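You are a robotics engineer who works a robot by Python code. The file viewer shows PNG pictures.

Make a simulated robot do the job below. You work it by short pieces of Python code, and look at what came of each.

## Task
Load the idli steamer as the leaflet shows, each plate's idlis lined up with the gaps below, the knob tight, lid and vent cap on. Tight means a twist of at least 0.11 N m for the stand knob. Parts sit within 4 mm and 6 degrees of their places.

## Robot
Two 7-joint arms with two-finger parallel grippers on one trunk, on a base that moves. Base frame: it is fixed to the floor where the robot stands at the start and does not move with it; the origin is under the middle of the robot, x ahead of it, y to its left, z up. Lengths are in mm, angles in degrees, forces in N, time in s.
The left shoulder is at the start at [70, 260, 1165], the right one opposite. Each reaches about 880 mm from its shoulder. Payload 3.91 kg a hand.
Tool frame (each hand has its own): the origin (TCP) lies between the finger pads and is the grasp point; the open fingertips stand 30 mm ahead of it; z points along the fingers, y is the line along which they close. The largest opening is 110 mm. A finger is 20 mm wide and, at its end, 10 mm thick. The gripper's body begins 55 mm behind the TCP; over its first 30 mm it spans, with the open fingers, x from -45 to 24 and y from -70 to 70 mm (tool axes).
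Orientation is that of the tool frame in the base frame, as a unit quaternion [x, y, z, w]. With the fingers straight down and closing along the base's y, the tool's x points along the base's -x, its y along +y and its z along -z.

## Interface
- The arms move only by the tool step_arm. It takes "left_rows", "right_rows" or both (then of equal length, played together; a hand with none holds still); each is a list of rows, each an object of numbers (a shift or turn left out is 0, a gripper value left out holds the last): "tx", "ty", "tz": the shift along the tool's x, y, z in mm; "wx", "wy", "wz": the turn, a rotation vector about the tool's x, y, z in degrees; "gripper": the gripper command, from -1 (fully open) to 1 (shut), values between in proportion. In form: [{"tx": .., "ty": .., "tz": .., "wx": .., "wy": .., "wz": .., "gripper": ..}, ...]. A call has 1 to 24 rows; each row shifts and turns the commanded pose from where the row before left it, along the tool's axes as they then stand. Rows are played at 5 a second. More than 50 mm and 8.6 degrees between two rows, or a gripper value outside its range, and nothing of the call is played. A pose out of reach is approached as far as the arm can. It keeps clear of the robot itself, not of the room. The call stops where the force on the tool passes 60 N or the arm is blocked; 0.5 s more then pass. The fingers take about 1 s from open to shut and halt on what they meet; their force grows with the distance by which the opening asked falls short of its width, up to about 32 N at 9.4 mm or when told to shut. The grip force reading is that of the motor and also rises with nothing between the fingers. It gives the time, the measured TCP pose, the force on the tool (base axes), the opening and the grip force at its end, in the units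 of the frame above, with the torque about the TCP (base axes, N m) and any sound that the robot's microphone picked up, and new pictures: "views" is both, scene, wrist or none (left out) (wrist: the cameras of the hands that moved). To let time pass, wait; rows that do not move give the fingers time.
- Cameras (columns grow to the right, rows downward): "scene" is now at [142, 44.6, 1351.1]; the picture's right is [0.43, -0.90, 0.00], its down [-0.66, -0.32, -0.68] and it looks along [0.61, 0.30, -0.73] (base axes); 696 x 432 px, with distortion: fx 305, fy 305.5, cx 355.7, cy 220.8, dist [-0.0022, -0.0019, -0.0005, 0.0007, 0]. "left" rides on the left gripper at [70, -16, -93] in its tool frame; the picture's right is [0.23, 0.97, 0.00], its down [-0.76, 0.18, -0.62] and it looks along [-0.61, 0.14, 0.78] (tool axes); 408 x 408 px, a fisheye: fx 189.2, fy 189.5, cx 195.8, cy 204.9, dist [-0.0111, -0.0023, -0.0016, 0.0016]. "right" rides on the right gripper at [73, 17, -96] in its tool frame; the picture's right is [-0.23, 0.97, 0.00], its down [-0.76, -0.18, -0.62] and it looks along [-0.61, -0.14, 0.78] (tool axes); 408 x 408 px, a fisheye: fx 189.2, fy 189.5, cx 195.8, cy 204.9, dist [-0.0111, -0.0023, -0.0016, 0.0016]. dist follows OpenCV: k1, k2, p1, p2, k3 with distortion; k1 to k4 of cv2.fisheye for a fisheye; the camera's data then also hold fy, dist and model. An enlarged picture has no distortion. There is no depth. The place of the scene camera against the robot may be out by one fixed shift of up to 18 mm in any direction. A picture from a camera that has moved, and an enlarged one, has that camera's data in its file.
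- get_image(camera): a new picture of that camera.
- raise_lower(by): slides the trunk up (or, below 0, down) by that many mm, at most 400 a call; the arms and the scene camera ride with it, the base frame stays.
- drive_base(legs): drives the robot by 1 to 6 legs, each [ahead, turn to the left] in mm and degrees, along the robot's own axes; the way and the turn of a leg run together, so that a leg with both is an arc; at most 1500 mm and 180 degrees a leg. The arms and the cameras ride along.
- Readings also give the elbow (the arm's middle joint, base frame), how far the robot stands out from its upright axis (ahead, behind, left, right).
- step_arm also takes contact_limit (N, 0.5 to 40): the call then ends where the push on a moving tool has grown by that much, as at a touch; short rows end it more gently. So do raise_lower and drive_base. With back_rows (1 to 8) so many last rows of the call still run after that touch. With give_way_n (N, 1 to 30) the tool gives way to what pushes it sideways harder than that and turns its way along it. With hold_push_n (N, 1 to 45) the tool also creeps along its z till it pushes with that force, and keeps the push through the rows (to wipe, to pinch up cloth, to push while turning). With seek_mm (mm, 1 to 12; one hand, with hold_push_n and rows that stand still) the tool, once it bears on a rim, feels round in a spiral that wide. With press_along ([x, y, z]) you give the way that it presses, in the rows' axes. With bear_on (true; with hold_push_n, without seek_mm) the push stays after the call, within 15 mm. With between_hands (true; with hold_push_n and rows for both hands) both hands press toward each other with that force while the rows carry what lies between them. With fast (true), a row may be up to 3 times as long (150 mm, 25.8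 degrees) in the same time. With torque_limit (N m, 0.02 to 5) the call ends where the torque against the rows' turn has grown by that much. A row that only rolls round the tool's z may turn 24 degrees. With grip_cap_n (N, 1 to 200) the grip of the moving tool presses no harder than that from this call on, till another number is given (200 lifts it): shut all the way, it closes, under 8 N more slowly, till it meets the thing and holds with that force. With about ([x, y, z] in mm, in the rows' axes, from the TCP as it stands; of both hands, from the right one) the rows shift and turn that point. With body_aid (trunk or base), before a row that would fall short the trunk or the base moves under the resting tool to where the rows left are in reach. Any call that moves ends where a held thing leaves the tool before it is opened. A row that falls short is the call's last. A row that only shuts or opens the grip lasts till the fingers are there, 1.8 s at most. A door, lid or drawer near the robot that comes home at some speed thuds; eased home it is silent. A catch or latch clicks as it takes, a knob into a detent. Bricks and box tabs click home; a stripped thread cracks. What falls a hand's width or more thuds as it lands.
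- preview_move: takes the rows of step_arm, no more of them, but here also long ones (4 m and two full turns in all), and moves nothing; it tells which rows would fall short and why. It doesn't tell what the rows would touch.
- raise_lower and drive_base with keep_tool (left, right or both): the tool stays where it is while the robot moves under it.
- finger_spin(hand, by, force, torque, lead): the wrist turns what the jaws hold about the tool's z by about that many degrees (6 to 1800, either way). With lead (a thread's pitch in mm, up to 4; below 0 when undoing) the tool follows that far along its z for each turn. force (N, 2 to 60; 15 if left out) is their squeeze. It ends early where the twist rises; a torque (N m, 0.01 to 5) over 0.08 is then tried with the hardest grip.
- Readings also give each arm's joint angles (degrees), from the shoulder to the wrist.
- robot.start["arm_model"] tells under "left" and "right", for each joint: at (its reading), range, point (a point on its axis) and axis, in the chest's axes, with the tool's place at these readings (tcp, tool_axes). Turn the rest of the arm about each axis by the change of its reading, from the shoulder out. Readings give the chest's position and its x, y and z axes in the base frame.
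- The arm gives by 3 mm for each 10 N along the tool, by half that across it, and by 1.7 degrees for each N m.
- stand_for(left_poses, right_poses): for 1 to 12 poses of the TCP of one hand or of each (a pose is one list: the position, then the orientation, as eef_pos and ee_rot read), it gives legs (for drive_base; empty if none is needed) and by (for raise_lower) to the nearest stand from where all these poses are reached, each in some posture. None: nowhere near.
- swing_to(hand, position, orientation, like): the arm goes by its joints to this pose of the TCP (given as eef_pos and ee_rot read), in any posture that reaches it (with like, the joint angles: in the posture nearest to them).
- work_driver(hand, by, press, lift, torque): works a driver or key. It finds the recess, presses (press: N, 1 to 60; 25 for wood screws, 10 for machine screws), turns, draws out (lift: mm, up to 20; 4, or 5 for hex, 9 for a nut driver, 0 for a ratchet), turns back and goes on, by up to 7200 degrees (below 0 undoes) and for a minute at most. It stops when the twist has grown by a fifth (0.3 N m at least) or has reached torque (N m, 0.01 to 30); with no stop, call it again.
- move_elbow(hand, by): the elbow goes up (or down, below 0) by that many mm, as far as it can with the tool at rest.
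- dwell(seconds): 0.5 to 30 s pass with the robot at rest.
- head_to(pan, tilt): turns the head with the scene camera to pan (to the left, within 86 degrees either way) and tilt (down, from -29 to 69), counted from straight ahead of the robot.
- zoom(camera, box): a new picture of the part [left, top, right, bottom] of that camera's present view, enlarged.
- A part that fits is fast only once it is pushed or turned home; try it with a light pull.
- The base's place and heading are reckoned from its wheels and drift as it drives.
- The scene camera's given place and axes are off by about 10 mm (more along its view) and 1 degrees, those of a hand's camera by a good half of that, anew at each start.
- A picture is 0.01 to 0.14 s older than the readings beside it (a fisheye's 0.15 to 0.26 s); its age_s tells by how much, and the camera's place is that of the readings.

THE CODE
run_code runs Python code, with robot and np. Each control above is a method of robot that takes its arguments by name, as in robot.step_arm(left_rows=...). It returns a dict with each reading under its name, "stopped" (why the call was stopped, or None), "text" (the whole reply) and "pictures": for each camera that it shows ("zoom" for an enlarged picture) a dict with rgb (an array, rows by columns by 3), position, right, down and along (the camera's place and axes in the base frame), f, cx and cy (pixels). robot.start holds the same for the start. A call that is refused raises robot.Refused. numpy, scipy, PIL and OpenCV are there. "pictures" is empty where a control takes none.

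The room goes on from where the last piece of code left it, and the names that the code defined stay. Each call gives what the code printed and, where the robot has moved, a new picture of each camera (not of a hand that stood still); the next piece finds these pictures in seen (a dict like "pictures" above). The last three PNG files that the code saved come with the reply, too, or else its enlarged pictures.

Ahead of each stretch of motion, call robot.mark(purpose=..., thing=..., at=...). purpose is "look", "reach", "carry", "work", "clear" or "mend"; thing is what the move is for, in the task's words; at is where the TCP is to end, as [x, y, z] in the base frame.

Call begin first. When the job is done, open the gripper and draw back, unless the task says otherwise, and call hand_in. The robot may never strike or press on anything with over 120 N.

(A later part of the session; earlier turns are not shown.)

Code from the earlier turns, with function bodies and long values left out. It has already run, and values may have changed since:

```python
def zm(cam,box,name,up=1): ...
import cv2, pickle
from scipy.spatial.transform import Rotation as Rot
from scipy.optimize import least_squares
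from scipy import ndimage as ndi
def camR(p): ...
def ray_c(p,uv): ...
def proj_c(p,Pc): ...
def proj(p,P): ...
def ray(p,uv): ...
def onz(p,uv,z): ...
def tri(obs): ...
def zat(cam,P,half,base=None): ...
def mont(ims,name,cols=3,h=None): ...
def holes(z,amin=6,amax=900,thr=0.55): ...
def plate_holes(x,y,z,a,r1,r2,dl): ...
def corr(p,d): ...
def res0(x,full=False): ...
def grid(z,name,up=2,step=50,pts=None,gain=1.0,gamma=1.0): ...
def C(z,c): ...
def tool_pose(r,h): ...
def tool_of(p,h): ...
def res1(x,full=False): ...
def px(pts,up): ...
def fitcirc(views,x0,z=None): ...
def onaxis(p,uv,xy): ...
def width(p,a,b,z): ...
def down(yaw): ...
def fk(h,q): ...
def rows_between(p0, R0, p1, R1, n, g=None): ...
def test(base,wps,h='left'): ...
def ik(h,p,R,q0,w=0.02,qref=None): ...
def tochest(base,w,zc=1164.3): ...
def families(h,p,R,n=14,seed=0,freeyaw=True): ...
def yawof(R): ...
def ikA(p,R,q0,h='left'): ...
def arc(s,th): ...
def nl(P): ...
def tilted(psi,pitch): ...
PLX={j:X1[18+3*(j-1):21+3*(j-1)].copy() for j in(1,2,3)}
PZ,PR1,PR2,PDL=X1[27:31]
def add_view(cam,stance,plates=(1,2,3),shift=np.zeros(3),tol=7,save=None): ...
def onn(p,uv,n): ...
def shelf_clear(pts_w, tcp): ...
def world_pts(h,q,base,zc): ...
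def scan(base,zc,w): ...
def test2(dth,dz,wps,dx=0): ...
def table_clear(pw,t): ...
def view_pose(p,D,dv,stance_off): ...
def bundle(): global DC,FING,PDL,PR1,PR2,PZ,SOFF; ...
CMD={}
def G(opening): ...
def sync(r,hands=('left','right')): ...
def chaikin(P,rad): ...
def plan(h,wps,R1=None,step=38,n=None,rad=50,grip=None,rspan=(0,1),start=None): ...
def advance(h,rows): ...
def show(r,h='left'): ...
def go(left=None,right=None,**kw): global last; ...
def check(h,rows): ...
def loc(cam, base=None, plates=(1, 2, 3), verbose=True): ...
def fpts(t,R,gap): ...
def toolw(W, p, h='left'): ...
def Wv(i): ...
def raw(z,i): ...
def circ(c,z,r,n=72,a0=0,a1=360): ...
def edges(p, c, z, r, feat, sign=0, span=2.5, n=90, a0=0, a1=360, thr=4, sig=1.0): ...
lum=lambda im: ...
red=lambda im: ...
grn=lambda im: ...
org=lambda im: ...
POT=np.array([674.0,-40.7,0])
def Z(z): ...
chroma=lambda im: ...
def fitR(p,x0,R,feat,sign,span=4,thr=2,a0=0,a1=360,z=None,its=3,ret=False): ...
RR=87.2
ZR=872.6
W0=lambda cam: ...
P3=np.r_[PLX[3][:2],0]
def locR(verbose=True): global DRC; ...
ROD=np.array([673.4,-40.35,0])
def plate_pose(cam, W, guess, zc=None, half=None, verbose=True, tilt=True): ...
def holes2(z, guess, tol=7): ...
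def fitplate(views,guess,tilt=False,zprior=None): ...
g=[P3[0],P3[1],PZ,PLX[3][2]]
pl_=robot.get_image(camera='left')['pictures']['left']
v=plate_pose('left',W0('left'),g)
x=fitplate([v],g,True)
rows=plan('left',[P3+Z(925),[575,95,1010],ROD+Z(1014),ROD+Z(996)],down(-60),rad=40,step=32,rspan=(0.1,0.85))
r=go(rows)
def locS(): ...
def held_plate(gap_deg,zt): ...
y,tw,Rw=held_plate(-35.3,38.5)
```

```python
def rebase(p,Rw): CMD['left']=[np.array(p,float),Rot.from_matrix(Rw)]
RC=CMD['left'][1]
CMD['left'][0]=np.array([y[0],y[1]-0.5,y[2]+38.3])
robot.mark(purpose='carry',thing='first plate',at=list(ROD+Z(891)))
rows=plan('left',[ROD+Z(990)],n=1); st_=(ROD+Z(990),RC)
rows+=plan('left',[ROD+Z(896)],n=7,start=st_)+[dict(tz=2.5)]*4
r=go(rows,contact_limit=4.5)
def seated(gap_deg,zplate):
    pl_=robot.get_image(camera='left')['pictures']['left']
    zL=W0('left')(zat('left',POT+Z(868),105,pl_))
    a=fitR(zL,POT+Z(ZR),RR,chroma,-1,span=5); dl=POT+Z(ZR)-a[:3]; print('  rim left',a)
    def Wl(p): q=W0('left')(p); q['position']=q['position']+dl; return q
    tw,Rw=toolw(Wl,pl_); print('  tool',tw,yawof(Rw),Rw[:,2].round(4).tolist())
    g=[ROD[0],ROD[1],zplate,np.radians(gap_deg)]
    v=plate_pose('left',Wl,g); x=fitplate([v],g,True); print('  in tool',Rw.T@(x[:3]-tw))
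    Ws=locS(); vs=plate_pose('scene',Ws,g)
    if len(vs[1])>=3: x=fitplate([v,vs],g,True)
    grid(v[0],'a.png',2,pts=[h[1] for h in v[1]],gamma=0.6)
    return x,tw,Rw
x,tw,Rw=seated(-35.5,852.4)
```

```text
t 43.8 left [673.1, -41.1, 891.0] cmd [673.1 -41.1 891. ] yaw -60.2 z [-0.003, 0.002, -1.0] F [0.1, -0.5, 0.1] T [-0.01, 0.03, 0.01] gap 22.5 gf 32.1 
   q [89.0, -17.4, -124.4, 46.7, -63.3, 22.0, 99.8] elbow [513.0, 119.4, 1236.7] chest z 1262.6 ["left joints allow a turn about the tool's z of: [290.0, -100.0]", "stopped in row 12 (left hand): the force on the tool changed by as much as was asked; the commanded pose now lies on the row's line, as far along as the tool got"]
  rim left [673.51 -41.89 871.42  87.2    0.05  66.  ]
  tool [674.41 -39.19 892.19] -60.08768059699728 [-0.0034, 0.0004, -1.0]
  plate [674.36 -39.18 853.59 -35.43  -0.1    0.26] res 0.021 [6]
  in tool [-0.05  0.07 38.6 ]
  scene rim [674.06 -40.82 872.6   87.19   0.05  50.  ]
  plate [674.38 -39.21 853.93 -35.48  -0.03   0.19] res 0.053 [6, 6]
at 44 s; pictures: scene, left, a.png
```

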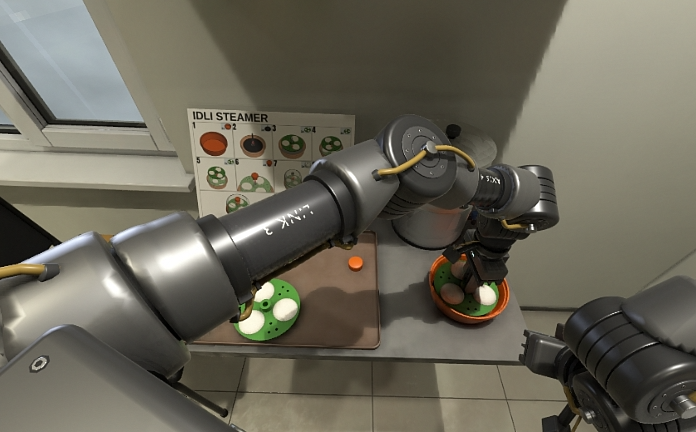

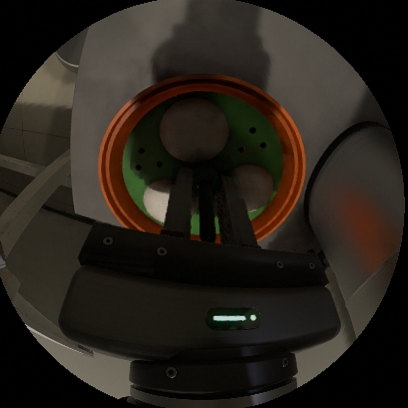

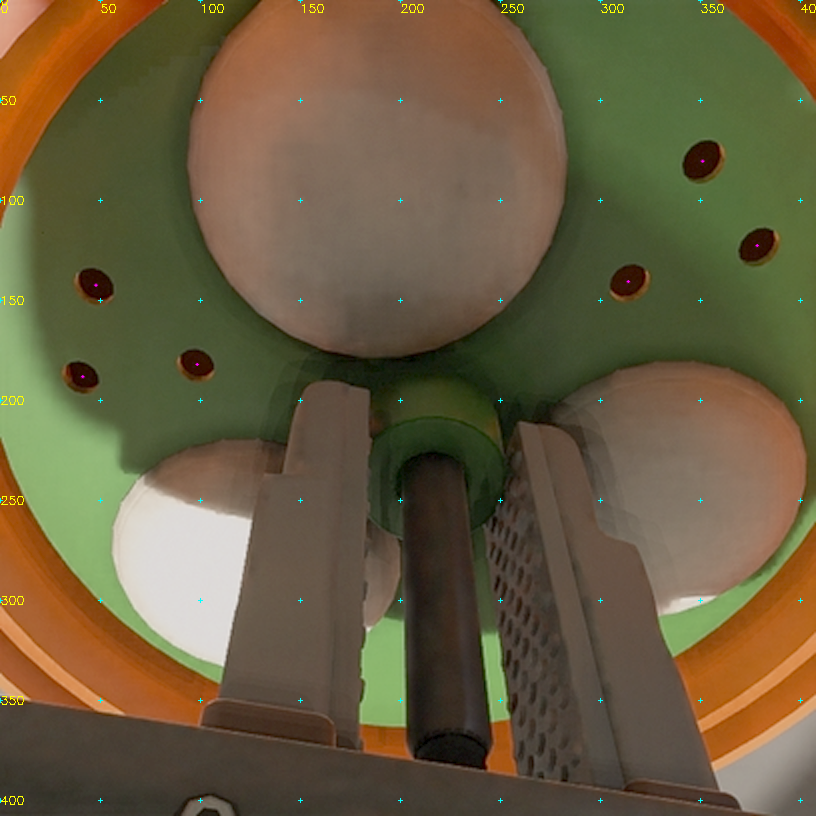

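```python
A1=np.degrees(x[3]); CMD['left']=[tw.copy(),RC]
robot.mark(purpose='clear',thing='first plate',at=list(ROD+Z(995)))
r=go([dict(gripper=G(29.5))])
P2=np.r_[PLX[2][:2],0]
yaw2=-60-((A1+60)-np.degrees(PLX[2][2])); print(yaw2)
robot.mark(purpose='reach',thing='second plate',at=list(P2+Z(874)))
rows=plan('left',[np.r_[tw[:2],1005],P2+[40,-65,975],P2+Z(925),P2+Z(888)],down(yaw2),rad=32,step=42,rspan=(0.22,0.88),grip=G(31)); print(len(rows)); check('left',rows)
r=go(rows)
def look_plate(j):
    pl_=robot.get_image(camera='left')['pictures']['left']; tw,Rw=toolw(W0('left'),pl_)
    g=[PLX[j][0],PLX[j][1],PZ,PLX[j][2]]; v=plate_pose('left',W0('left'),g); x=fitplate([v],g,False)
    t=tw+np.array(g[:3])-x[:3]; print('  tool',t,'yaw',yawof(Rw),Rw[:,2].round(4).tolist(),'in tool',Rw.T@(x[:3]-tw),'rel',np.degrees(x[3])-yawof(Rw))
    grid(v[0],'a.png',2,pts=[h[1] for h in v[1]],gamma=0.6); return t,Rw,x
t,Rw,x=look_plate(2)
```

```text
t 44.6 left [673.0, -41.8, 890.1] cmd [674.41 -39.19 892.19] yaw -60.2 z [-0.003, 0.002, -1.0] F [0.5, 0.2, -0.5] T [0.0, -0.01, 0.01] gap 29.6 gf 0.0 
   q [89.0, -17.4, -124.3, 46.9, -63.3, 21.8, 100.0] elbow [513.0, 119.4, 1236.7] chest z 1262.6 ["left joints allow a turn about the tool's z of: [290.0, -100.0]"]
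-95.14055507223604
17
t 48.5 left [434.9, 344.3, 889.3] cmd [435.46 344.66 888.  ] yaw -94.9 z [-0.007, 0.007, -1.0] F [0.7, 0.2, 0.2] T [0.01, -0.04, -0.02] gap 30.7 gf 0.0 
   q [91.2, 54.4, -123.0, 131.6, -64.9, -19.8, 67.9] elbow [404.6, 552.6, 1257.8] chest z 1267.9 ["left joints allow a turn about the tool's z of: [240.0, -100.0]"]
  plate [433.94 345.02 834.08 -10.67] res 0.038 [7]
  tool [434.94 343.64 888.4 ] yaw -94.9256825639815 [-0.006, 0.0031, -1.0] in tool [ 0.92  0.76 53.14] rel 84.25198228045954
at 49 s; pictures: scene, left, a.png
```

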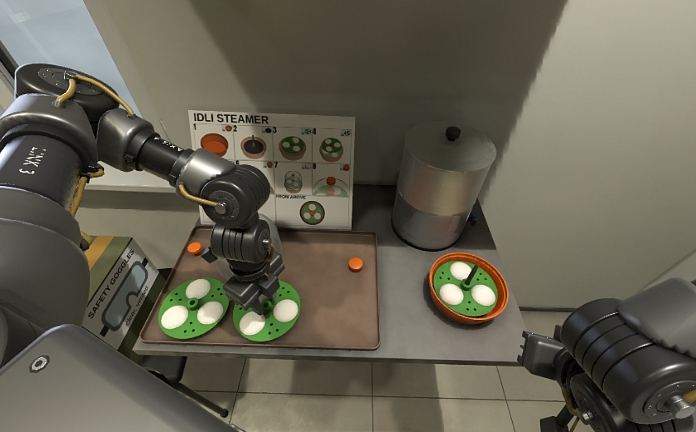

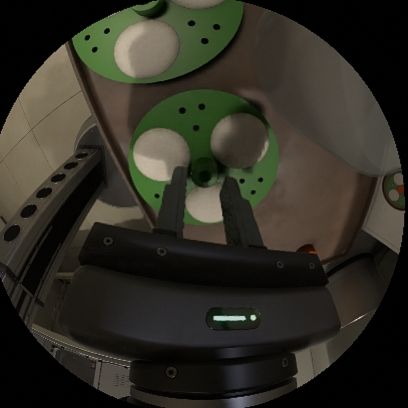

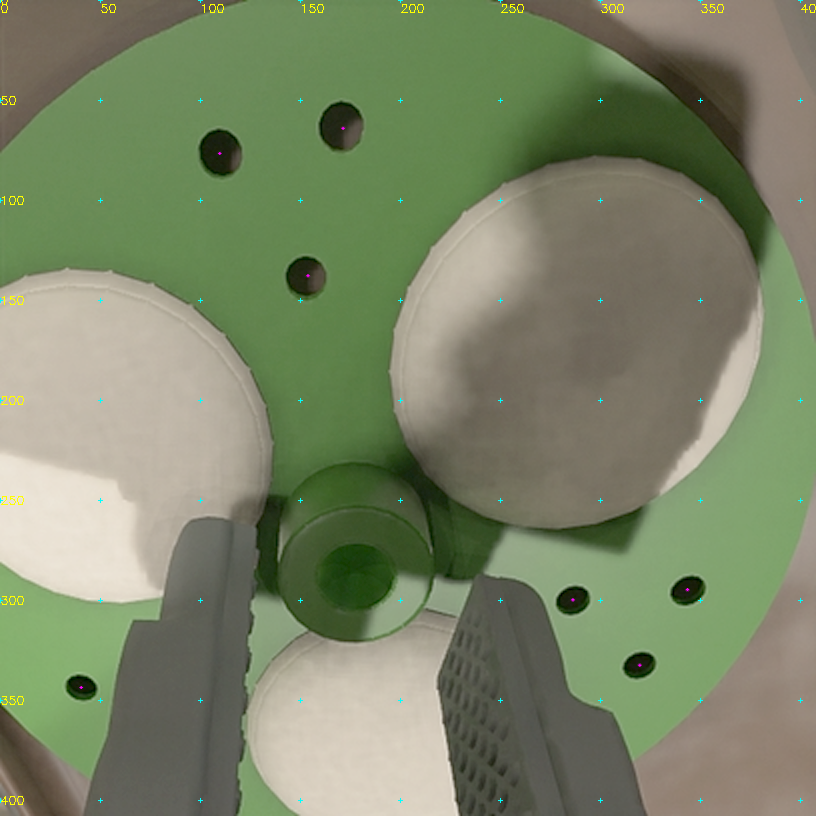

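```python
def stack_state(gap_deg,zplate):
    Ws=locS(); Wr=locR(); g=[ROD[0],ROD[1],zplate,np.radians(gap_deg)]
    vs=plate_pose('scene',Ws,g); vr=plate_pose('right',Wr,g); y=fitplate([vs,vr],g,True)
    zS=Ws(zat('scene',ROD+Z(925),14)); zR=Wr(zat('right',ROD+Z(920),30))
    pts=np.r_[circ(ROD,936,3,8),circ(ROD,924.6,5,8)]
    mont([grid(zS,None,1.5,pts=proj(zS,pts),gamma=0.7),grid(zR,None,1.5,pts=proj(zR,pts),gamma=0.7)],'b.png',2)
    return y,zS,zR
y,zS,zR=stack_state(A1,853.7)
rebase(t,Rw)
robot.mark(purpose='reach',thing='second plate',at=list(P2+Z(874)))
r=go(plan('left',[P2+Z(874.6)],down(yaw2),n=3)+[dict(tz=0),dict(tz=0.6,gripper=G(25)),dict(gripper=1.0)])
t,Rw,x=look_plate(2)
```

```text
scene rim [674.06 -40.75 872.6   87.18   0.06  90.  ]
right shift [ 1.41  1.73 -1.66] 0.26056189974259253 117
  plate [675.29 -38.57 854.75 -35.42  -0.15   0.44] res 0.083 [9, 9]
t 50.6 left [434.3, 342.9, 875.0] cmd [435.46 344.66 874.  ] yaw -95.4 z [0.004, 0.001, -1.0] F [-0.4, 0.3, -0.1] T [0.0, -0.02, 0.0] gap 23.5 gf 32.4 
   q [88.7, 54.5, -123.0, 130.3, -63.2, -22.1, 65.6] elbow [403.3, 553.1, 1246.3] chest z 1267.9 ["left joints allow a turn about the tool's z of: [230.0, -100.0]"]
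  plate [433.72 344.95 834.48 -10.92] res 0.036 [7]
  tool [435.35 343.13 874.79] yaw -95.52803400654902 [0.003, 0.0001, -1.0] in tool [ 1.51 -0.15 39.54] rel 84.61220290322973
at 51 s; pictures: scene, left, a.png
```

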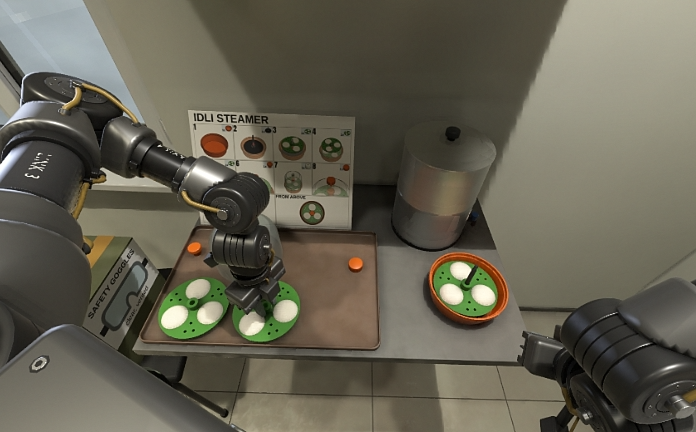

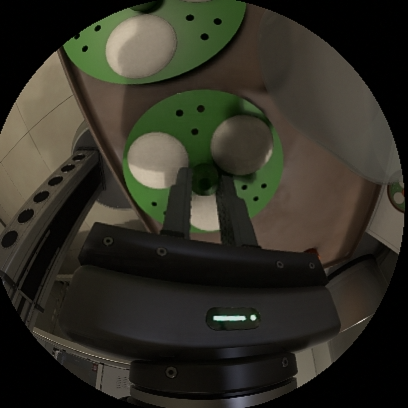

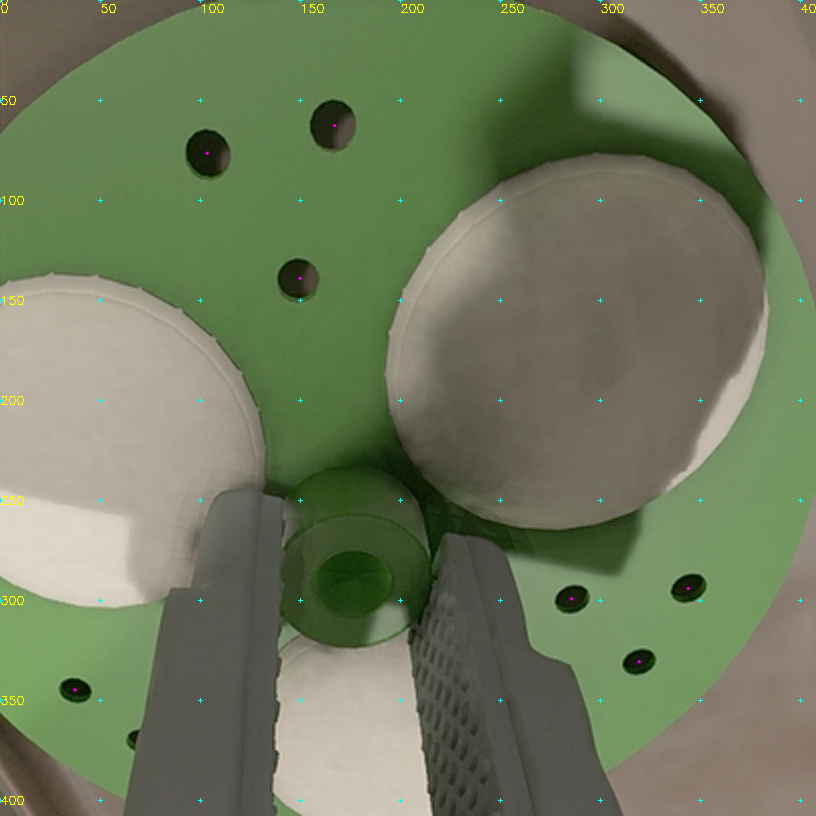

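```python
pts=np.r_[circ(ROD,936,3,8),circ(ROD,924.6,5,8)]
grid(zS,'a.png',2,pts=proj(zS,pts),gamma=0.7);grid(zR,'b.png',3,pts=proj(zR,pts),gamma=0.7);
```

```text
at 51 s; pictures: a.png, b.png
```

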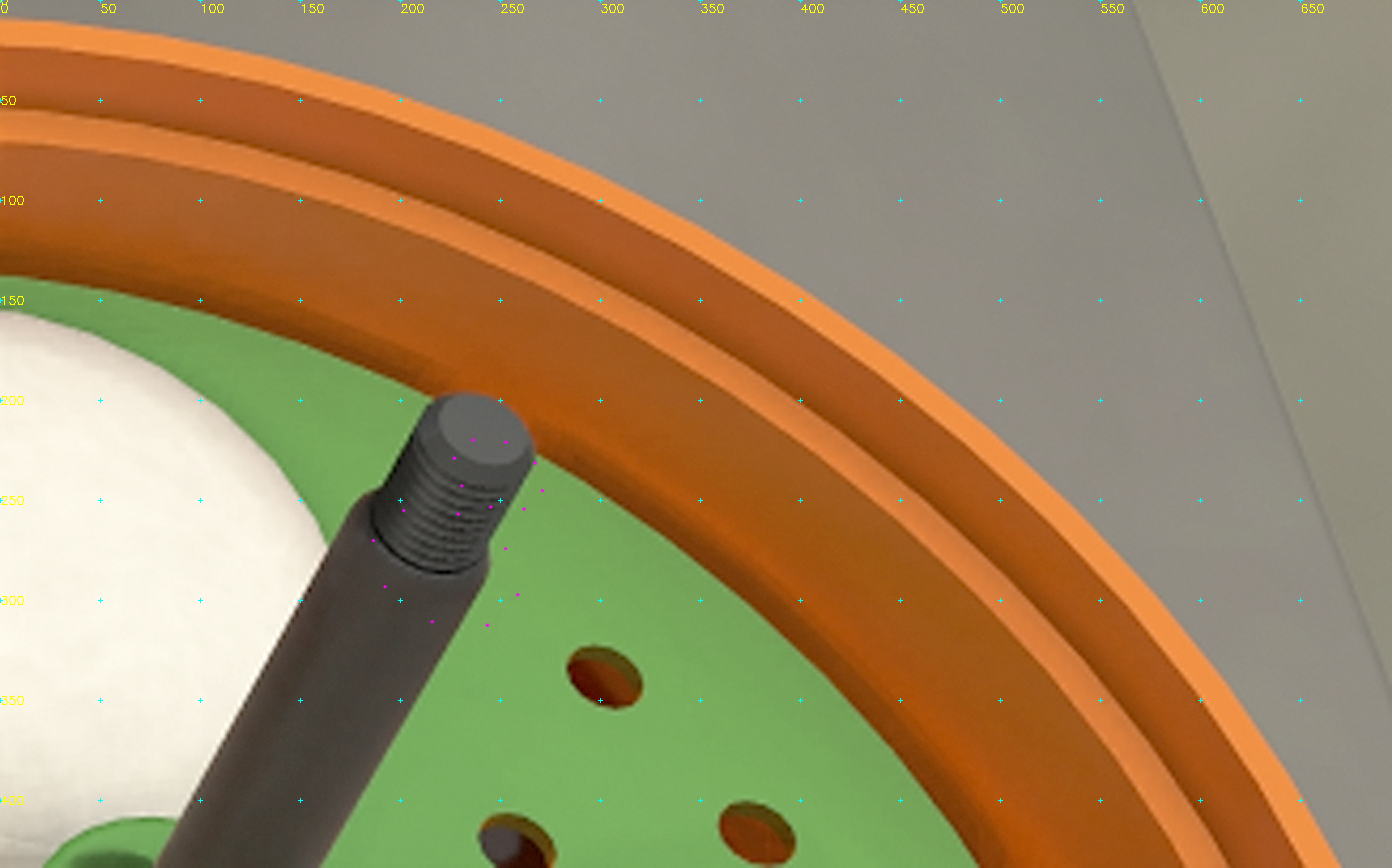

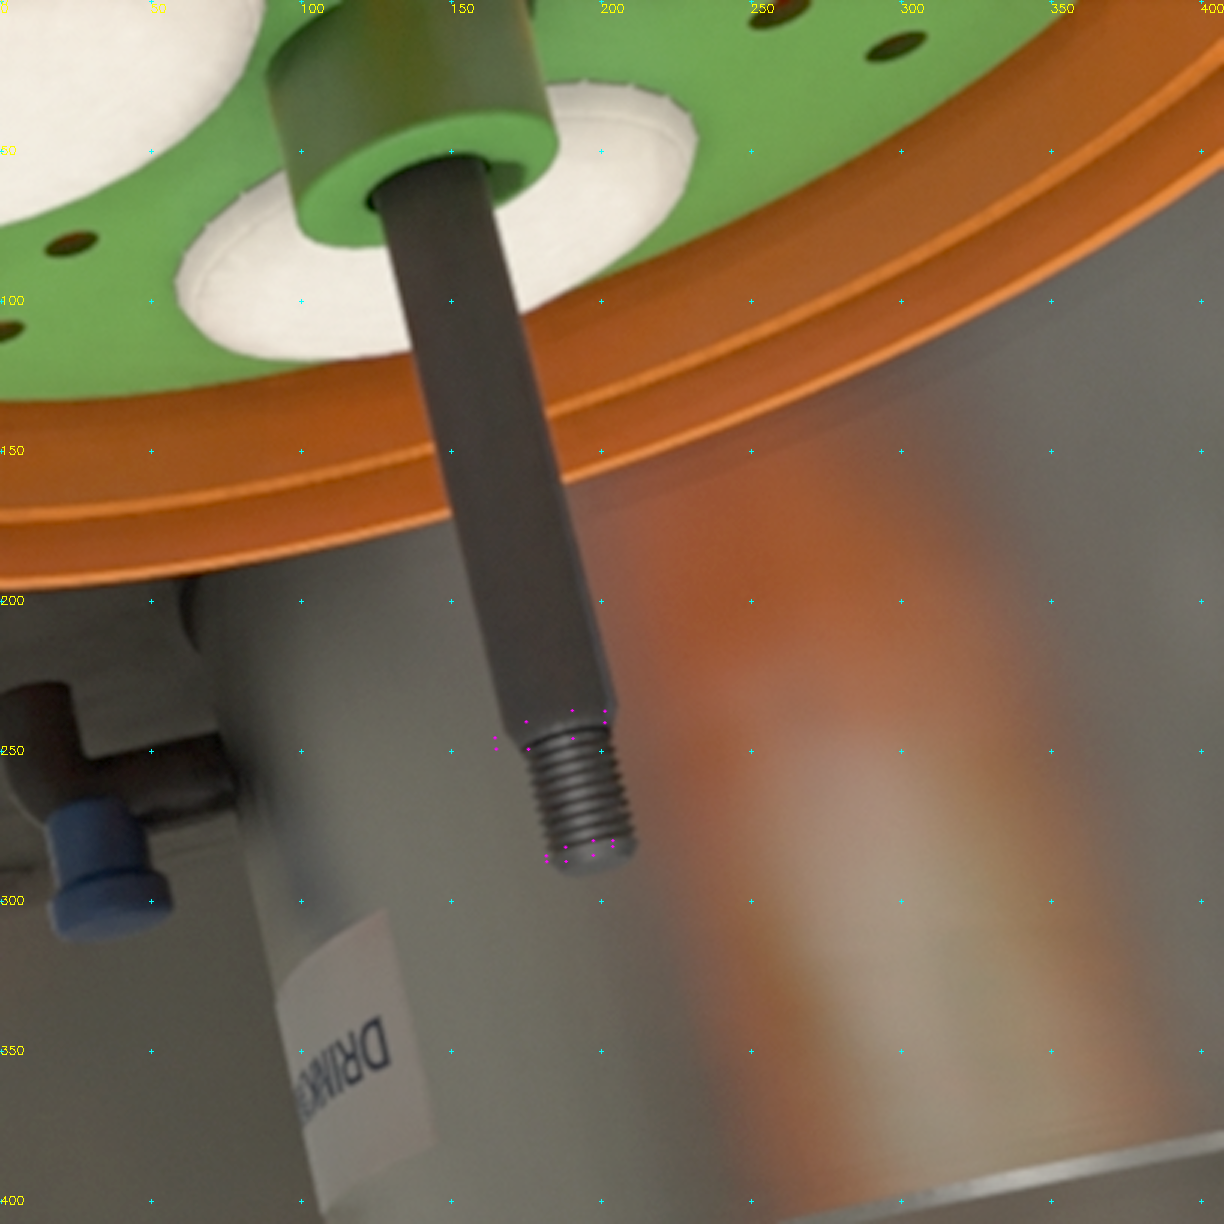

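```python
X,e=tri([(zS,px((484,428),2)),(zR,px((592,859),3))]); print(X,e); ROD=np.r_[X[:2],0]
rebase([P2[0],P2[1],t[2]],Rw)   # the hub's axis
robot.mark(purpose='carry',thing='second plate',at=list(ROD+Z(921)))
yawp=A1+60-84.6; 
dx=down(yawp).apply([1.5,0,0])-down(yaw2).apply([1.5,0,0])
rows=plan('left',[P2+Z(930),[560,135,1010],ROD-dx+Z(1015),ROD-dx+Z(998)],down(yawp),rad=42,step=34,rspan=(0.1,0.85)); print(len(rows)); check('left',rows)
r=go(rows)
y,tw,Rw=held_plate(A1+60,39.5)
```

```text
[676.17 -38.42 936.44] [0.35880899153279067, 0.35880899153287543]
18
t 54.8 left [678.7, -39.3, 999.7] cmd [677.05 -38.23 998.  ] yaw -60.2 z [0.001, -0.003, -1.0] F [0.6, -0.3, -0.8] T [0.0, 0.01, 0.02] gap 23.5 gf 32.3 
   q [101.1, -14.2, -117.9, 54.9, -70.1, 26.2, 101.4] elbow [515.4, 134.7, 1317.4] chest z 1260.9 ["left joints allow a turn about the tool's z of: [300.0, -80.0]"]
  plate [678.65 -37.85 959.71  24.75   0.08   0.71] res 0.047 [7]
  in tool [ 1.46 -0.11 39.63] tool [679.4  -38.88 999.35] yaw -60.00940157245827 [0.002, -0.0047, -1.0]
  scene rim [673.97 -41.06 872.6   87.14   0.05  48.  ]
right shift [ 0.35  2.52 -0.7 ] 0.31360499168795736 96
  plate [678.4  -36.35 959.6   24.73  -0.27  -0.07] res 0.057 [7, 2]
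  plate [678.39 -36.33 959.6   24.83] res 0.081 [7]
at 55 s; pictures: scene, left, a.png, b.png
```

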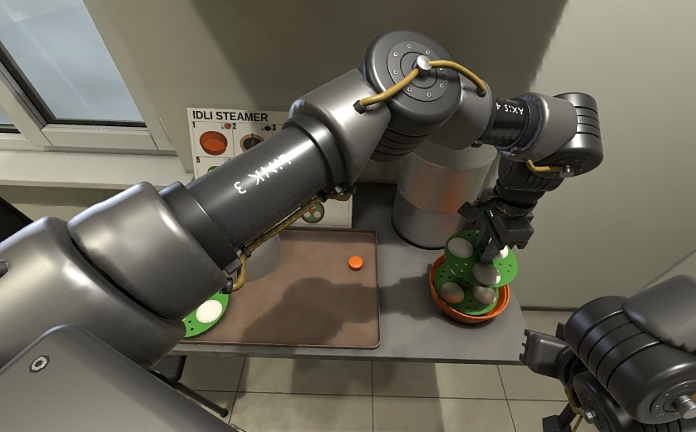

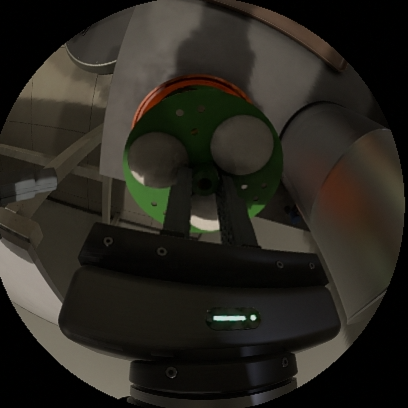

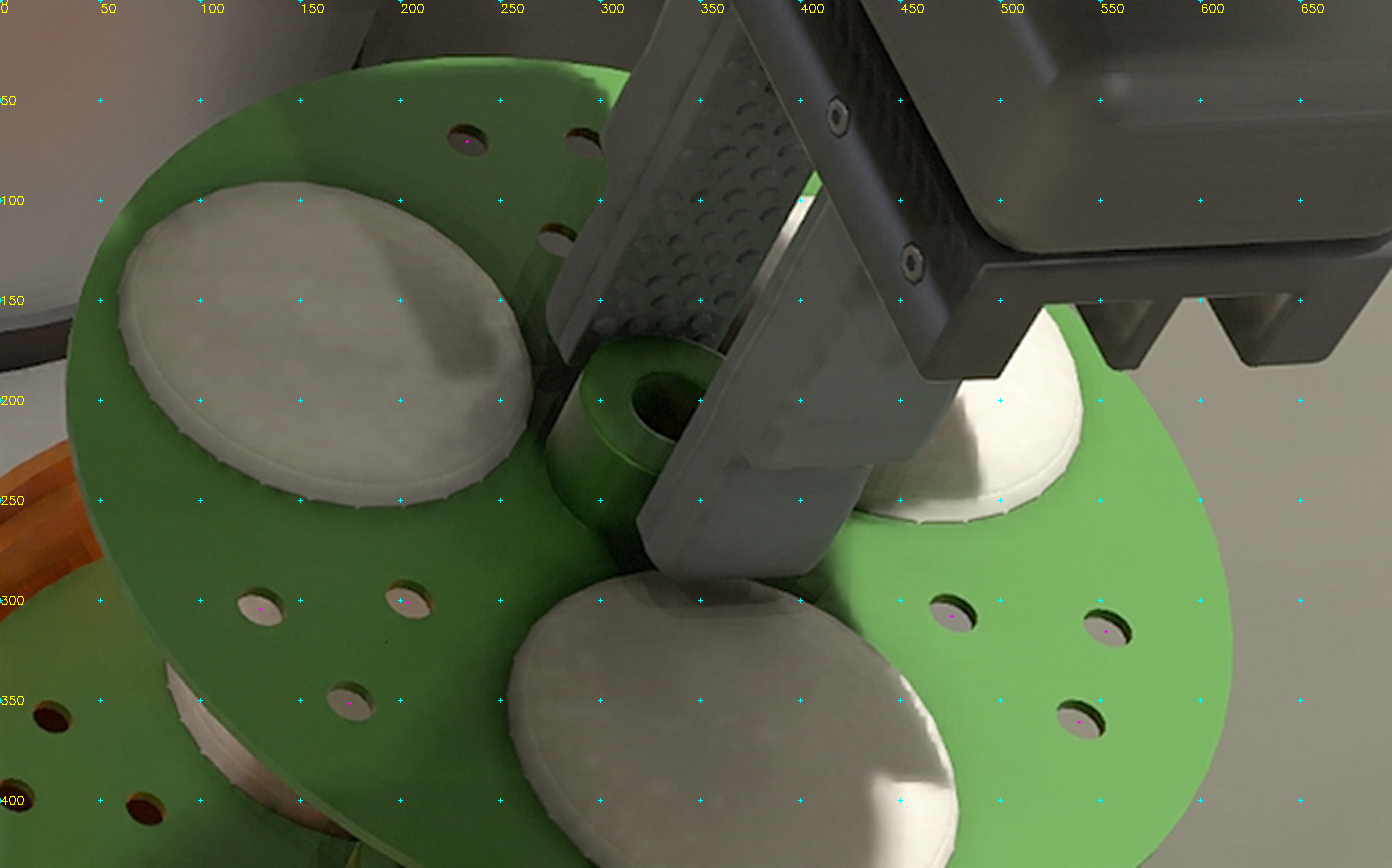

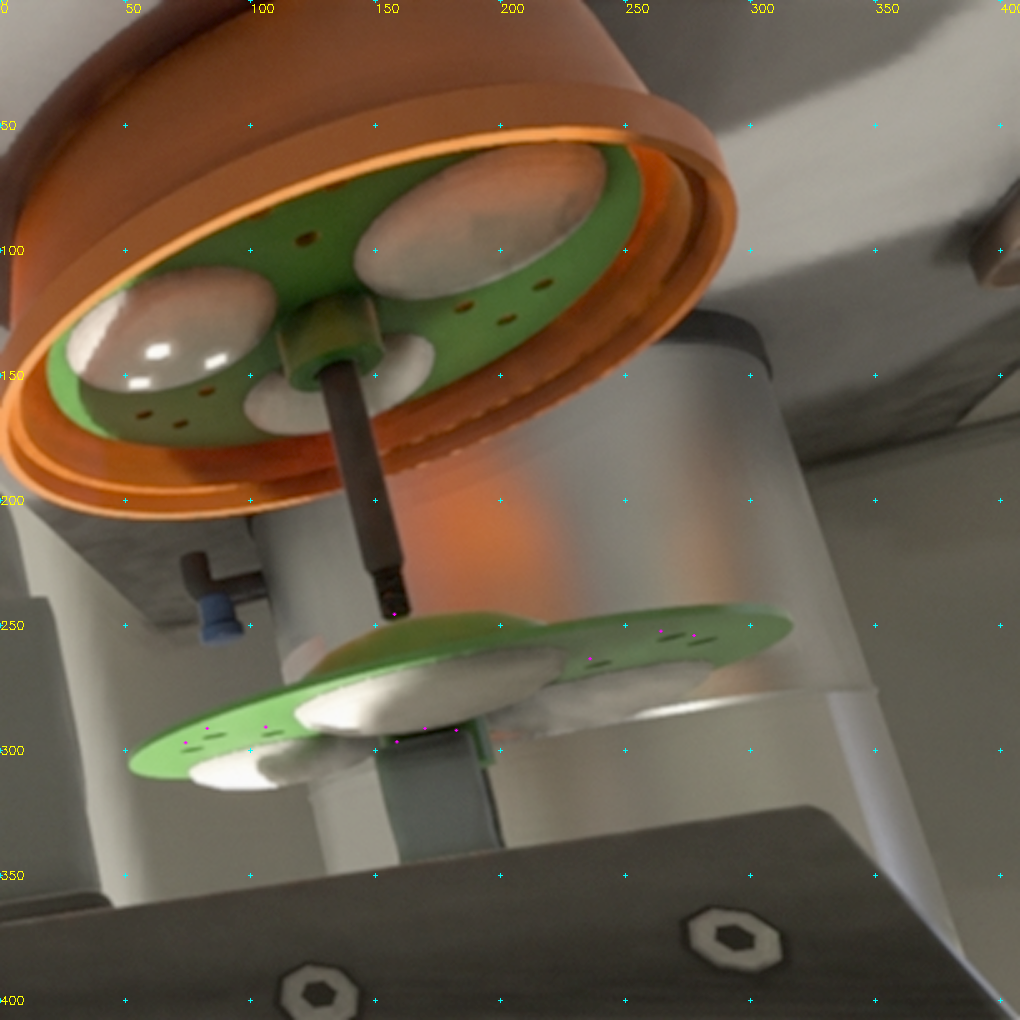

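```python
def pmodel(x):
    M=plate_holes(0,0,0,x[3],PR1,PR2,PDL)
    if len(x)>4: M=Rot.from_rotvec(np.r_[x[4:6],0]).apply(M)
    return M+x[:3]
def relfit(ref,guess,save=True):
    # both fixed cameras are placed by the plate below; then the upper plate is fitted
    views=[]; Ws_={}
    for cam,W in(('scene',locS()),('right',locR(False))):
        z,hs=plate_pose(cam,W,ref[:4]); M=pmodel(ref)
        def f(d): return np.r_[np.concatenate([np.cross(M[k]-z['position']-d,ray(z,uv)[0]) for k,uv,c in hs]+[np.zeros(0)])/0.1,d/0.8]
        d=least_squares(f,np.zeros(3),loss='soft_l1').x; print('  ',cam,len(hs),'shift',d)
        def W2(p,W=W,d=d): q=W(p); q['position']=q['position']+d; return q
        Ws_[cam]=W2
        z,hs=plate_pose(cam,W2,guess)
        if cam=='right':
            best=None
            for dz in np.arange(-3,3.1,1):
                g=np.array(guess,float); g[2]+=dz; h=holes2(z,g,tol=4); sc=sum(c for k,uv,c in h)
                if best is None or sc>best[0]: best=(sc,h)
            hs=best[1]
        views.append((z,hs))
    y=fitplate(views,guess,True)
    if save: mont([grid(z,None,1.5,pts=proj(z,pmodel(y)),gamma=0.7) for z,hs in views],'a.png',2)
    return y,Ws_
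REF1=np.r_[675.29,-38.57,854.75,np.radians([-35.42,-0.15,0.44])]
y,WW=relfit(REF1,[677,-36.3,961,np.radians(24.75)])
```

```text
scene rim [673.97 -41.07 872.6   87.14   0.05  48.  ]
   scene 6 shift [-0.17  0.04  0.39]
   right 7 shift [-0.3  -0.37 -0.21]
  plate [676.98 -36.02 961.42  24.71  -0.32   0.09] res 0.05 [7, 6]
at 55 s; pictures: none, as the robot has not moved
```

```python
RC=CMD['left'][1]; CMD['left'][0]=np.array([y[0],y[1],y[2]])     # the plate's centre
robot.mark(purpose='carry',thing='second plate',at=list(POT+Z(921)))
def line(pts,R=None):
    rows=[]; p,R=CMD['left']
    for q in pts:
        d=R.inv().apply(np.array(q,float)-p); rows.append(dict(tx=float(d[0]),ty=float(d[1]),tz=float(d[2]))); p=np.array(q,float)
    return rows
a=ROD+[-0.4,-0.3,0]; b=POT+[-1.0,-0.9,0]
rows=line([a+Z(956),a+Z(944),a+Z(930),a+Z(915),a+Z(902),(a+b)/2+Z(894),b+Z(887),b+Z(884),b+Z(881.5),b+Z(879),b+Z(876.5)])
r=go(rows,contact_limit=5.5)
x,tw,Rw=seated(A1+60,882.5)
```

```text
t 59.0 left [673.6, -43.6, 922.2] cmd [673.6 -43.6 922.2] yaw -60.2 z [-0.001, -0.002, -1.0] F [-0.1, 0.8, 0.9] T [0.02, -0.01, 0.0] gap 23.5 gf 31.4 
   q [92.7, -16.5, -122.6, 50.4, -64.5, 22.8, 101.6] elbow [514.1, 124.0, 1262.0] chest z 1261.4 ["left joints allow a turn about the tool's z of: [290.0, -90.0]", "stopped in row 10 (left hand): the force on the tool changed by as much as was asked; the commanded pose now lies on the row's line, as far along as the tool got"]
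  rim left [673.33 -42.   871.56  87.2    0.09  79.  ]
  tool [674.62 -42.23 921.66] -59.980630372844196 [-0.001, -0.0032, -1.0]
  plate [673.7  -41.13 881.8   24.73  -0.18   0.23] res 0.024 [7]
  in tool [ 1.51 -0.15 39.86]
  scene rim [674.02 -40.74 872.6   87.18   0.04  58.  ]
  plate [673.73 -41.33 881.98  24.82  -0.1    0.44] res 0.08 [7, 9]
at 59 s; pictures: scene, left, a.png
```

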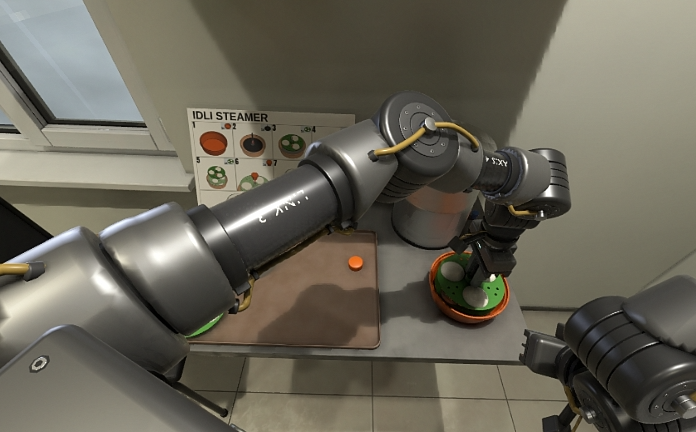

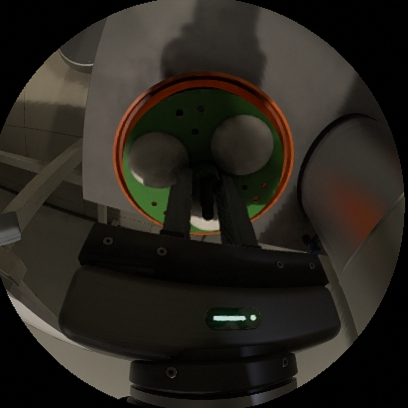

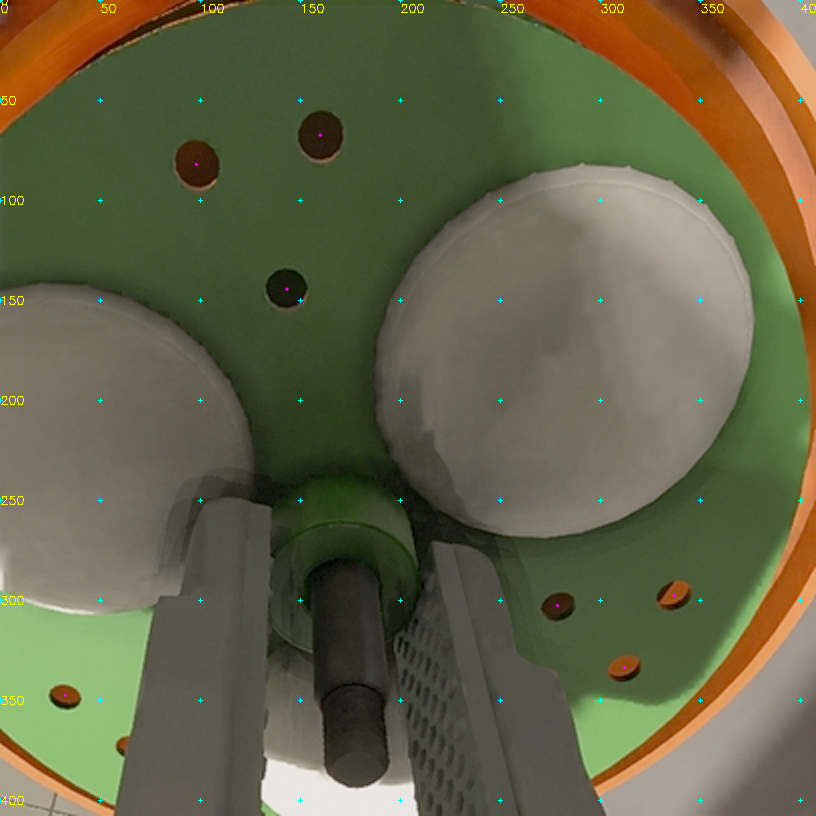

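```python
A2=np.degrees(x[3]); CMD['left']=[tw.copy(),RC]; ROD=np.r_[x[:2],0]
robot.mark(purpose='clear',thing='second plate',at=list(ROD+Z(995)))
r=go([dict(gripper=G(29.5))])
P1=np.r_[PLX[1][:2],0]
yaw1=-60-((A2-60)-np.degrees(PLX[1][2])); print(yaw1)
robot.mark(purpose='reach',thing='third plate',at=list(P1+Z(874)))
rows=plan('left',[np.r_[tw[:2],1005],P1+[75,-130,950],P1+Z(922),P1+Z(888)],down(yaw1),rad=32,step=44,rspan=(0.2,0.88),grip=G(31)); print(len(rows)); check('left',rows)
r=go(rows)
t,Rw,x=look_plate(1)
y,zS,zR=stack_state(A2,882)
```

```text
t 59.8 left [673.7, -43.8, 922.0] cmd [674.62 -42.23 921.66] yaw -60.2 z [0.001, -0.003, -1.0] F [-1.3, 0.3, 0.8] T [0.03, 0.03, 0.0] gap 29.4 gf 0.1 
   q [92.7, -16.4, -122.6, 50.4, -64.5, 22.7, 101.6] elbow [514.1, 124.0, 1262.0] chest z 1262.2 ["left joints allow a turn about the tool's z of: [290.0, -90.0]"]
-50.43898681290203
19
t 64.1 left [366.0, 488.4, 887.9] cmd [369.46 490.15 888.  ] yaw -50.2 z [-0.001, 0.003, -1.0] F [0.8, -0.8, -0.3] T [-0.02, 0.0, -0.04] gap 31.3 gf 0.1 
   q [96.8, 86.4, -126.1, 128.2, -66.0, -17.3, 78.2] elbow [210.6, 633.1, 1248.1] chest z 1264.8 ["left joints allow a turn about the tool's z of: [250.0, -90.0]"]
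  plate [368.74 490.3  834.46 -25.5 ] res 0.038 [8]
  tool [366.14 487.28 888.12] yaw -50.06088448875125 [-0.0016, -0.0002, -1.0] in tool [ 0.02  4.46 52.86] rel 24.565353925446882
  scene rim [674.06 -40.74 872.6   87.18   0.05  90.  ]
right shift [ 0.99  1.8  -1.27] 0.1490423498810151 84
  plate [673.09 -41.44 882.62  24.67  -0.     0.27] res 0.095 [9, 7]
at 64 s; pictures: scene, left, a.png
```

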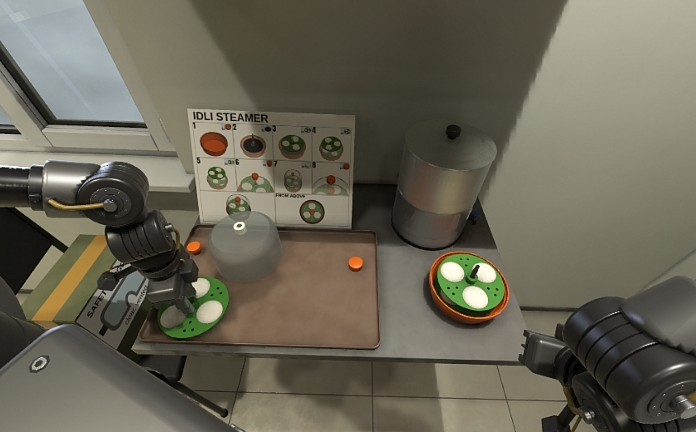

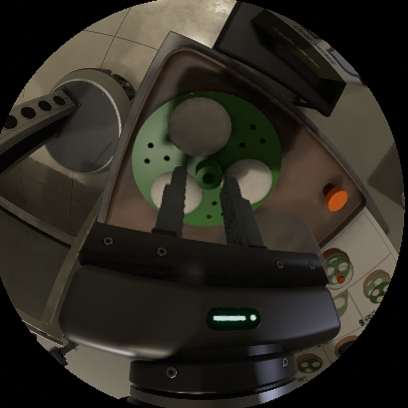

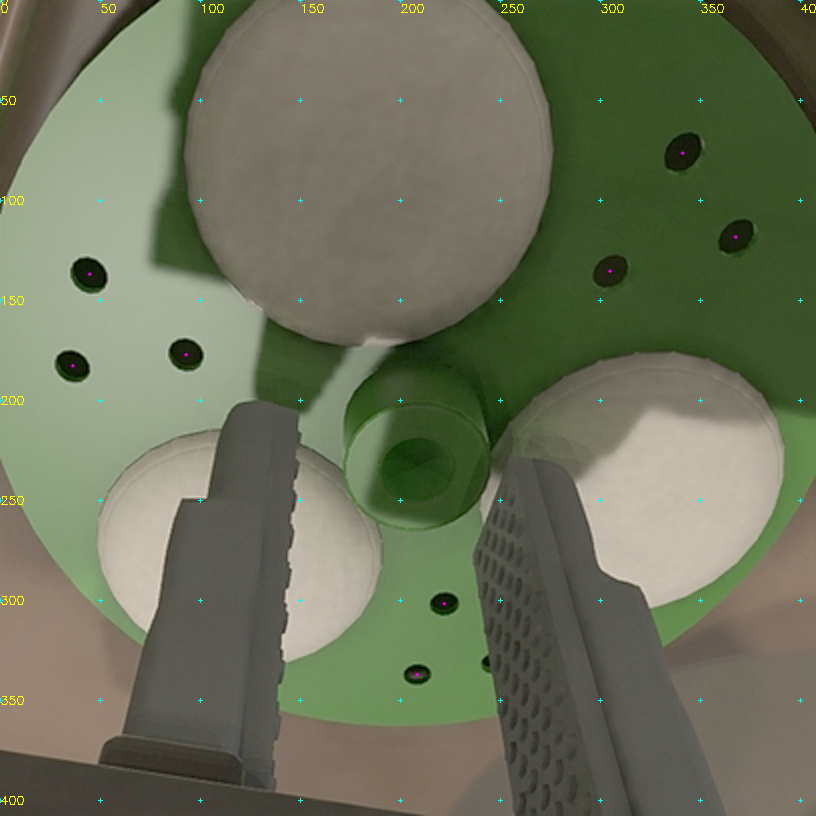

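```python
REF2=y.copy(); zS2,zR2=zS,zR
pl_=robot.get_image(camera='left')['pictures']['left']; dl=t-toolw(W0('left'),pl_)[0]
KN=np.array([485,602,0.])
zK=W0('left')(zat('left',KN+Z(838),22)); zK['position']=zK['position']+dl
Ws=locS(); zKs=Ws(zat('scene',KN+Z(840),12)); zLs=Ws(zat('scene',np.array([539,477,925.]),14)); zCs=Ws(zat('scene',np.array([630,220,832.]),12))
rebase(t,Rw)
robot.mark(purpose='reach',thing='third plate',at=list(P1+Z(874)))
r=go(line([P1+Z(886),P1+Z(880),P1+Z(874.3)])+[dict(tz=0),dict(tz=0.6,gripper=G(25)),dict(gripper=1.0)])
t,Rw,x=look_plate(1)
pts=np.r_[circ(ROD,936.4,3,8)]
mont([grid(zS2,None,1.5,pts=proj(zS2,pts),gamma=0.7),grid(zR2,None,1.5,pts=proj(zR2,pts),gamma=0.7)],'b.png',2)
mont([grid(zKs,None,1.5),grid(zK,None,1.5),grid(zLs,None,1.5)],'c.png',2)
```

```text
scene rim [674.05 -40.74 872.6   87.18   0.05  90.  ]
t 66.4 left [370.1, 491.6, 872.3] cmd [369.46 490.15 873.7 ] yaw -50.2 z [-0.002, 0.001, -1.0] F [-0.7, -0.1, 0.6] T [-0.04, 0.01, 0.0] gap 22.7 gf 32.4 
   q [94.3, 85.1, -127.0, 125.5, -62.3, -17.9, 76.0] elbow [222.5, 634.3, 1251.7] chest z 1264.8 ["left joints allow a turn about the tool's z of: [240.0, -90.0]"]
  plate [370.17 489.54 835.04 -25.46] res 0.03 [8]
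  tool [369.57 490.25 873.48] yaw -50.04086188681381 [-0.0, -0.0015, -1.0] in tool [ 0.04 -0.11 38.23] rel 24.578701293825862
at 66 s; pictures: scene, left, a.png
```

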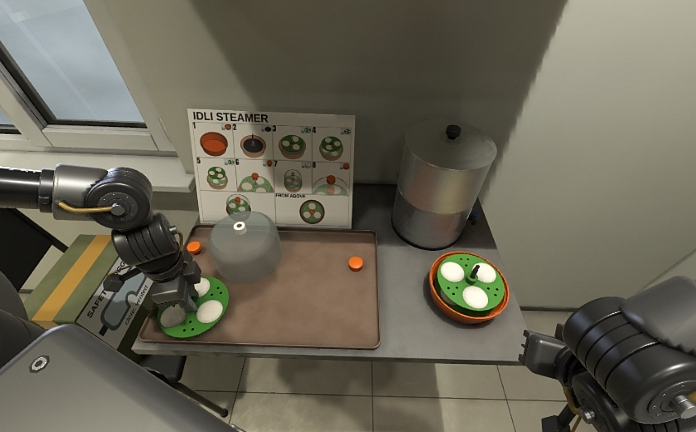

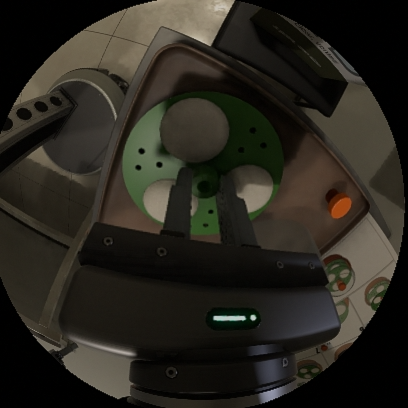

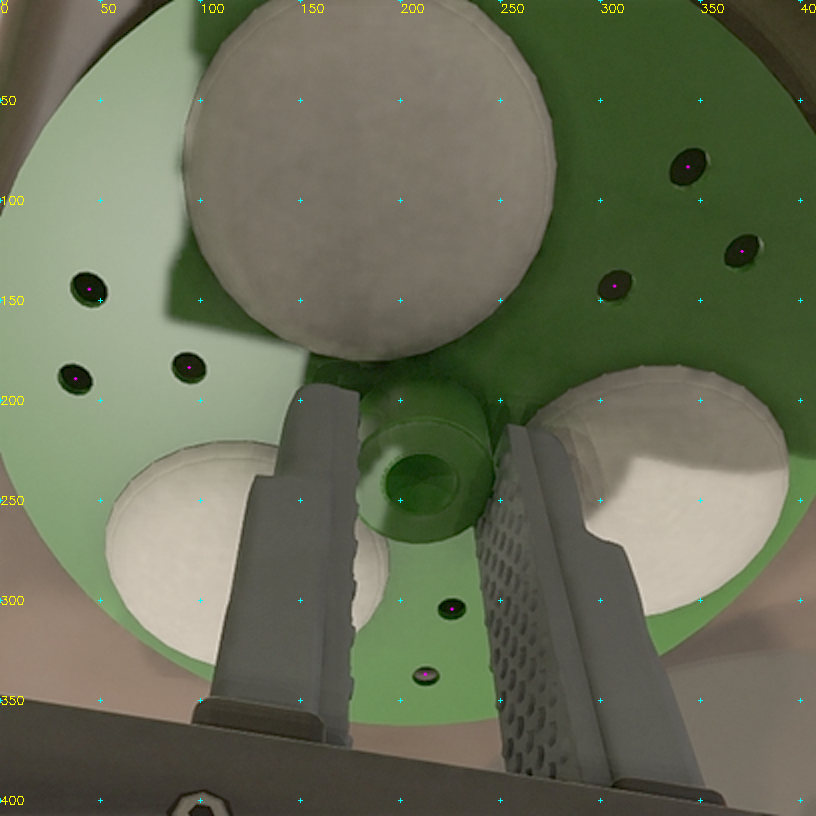

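```python
mont([grid(zS2,None,1.25,pts=proj(zS2,pts),gamma=0.7),grid(zR2,None,1.25,pts=proj(zR2,pts),gamma=0.7)],'a.png',2)
grid(zKs,'b.png',2); grid(zK,'c.png',2.5);
```

```text
at 66 s; pictures: a.png, b.png, c.png
```

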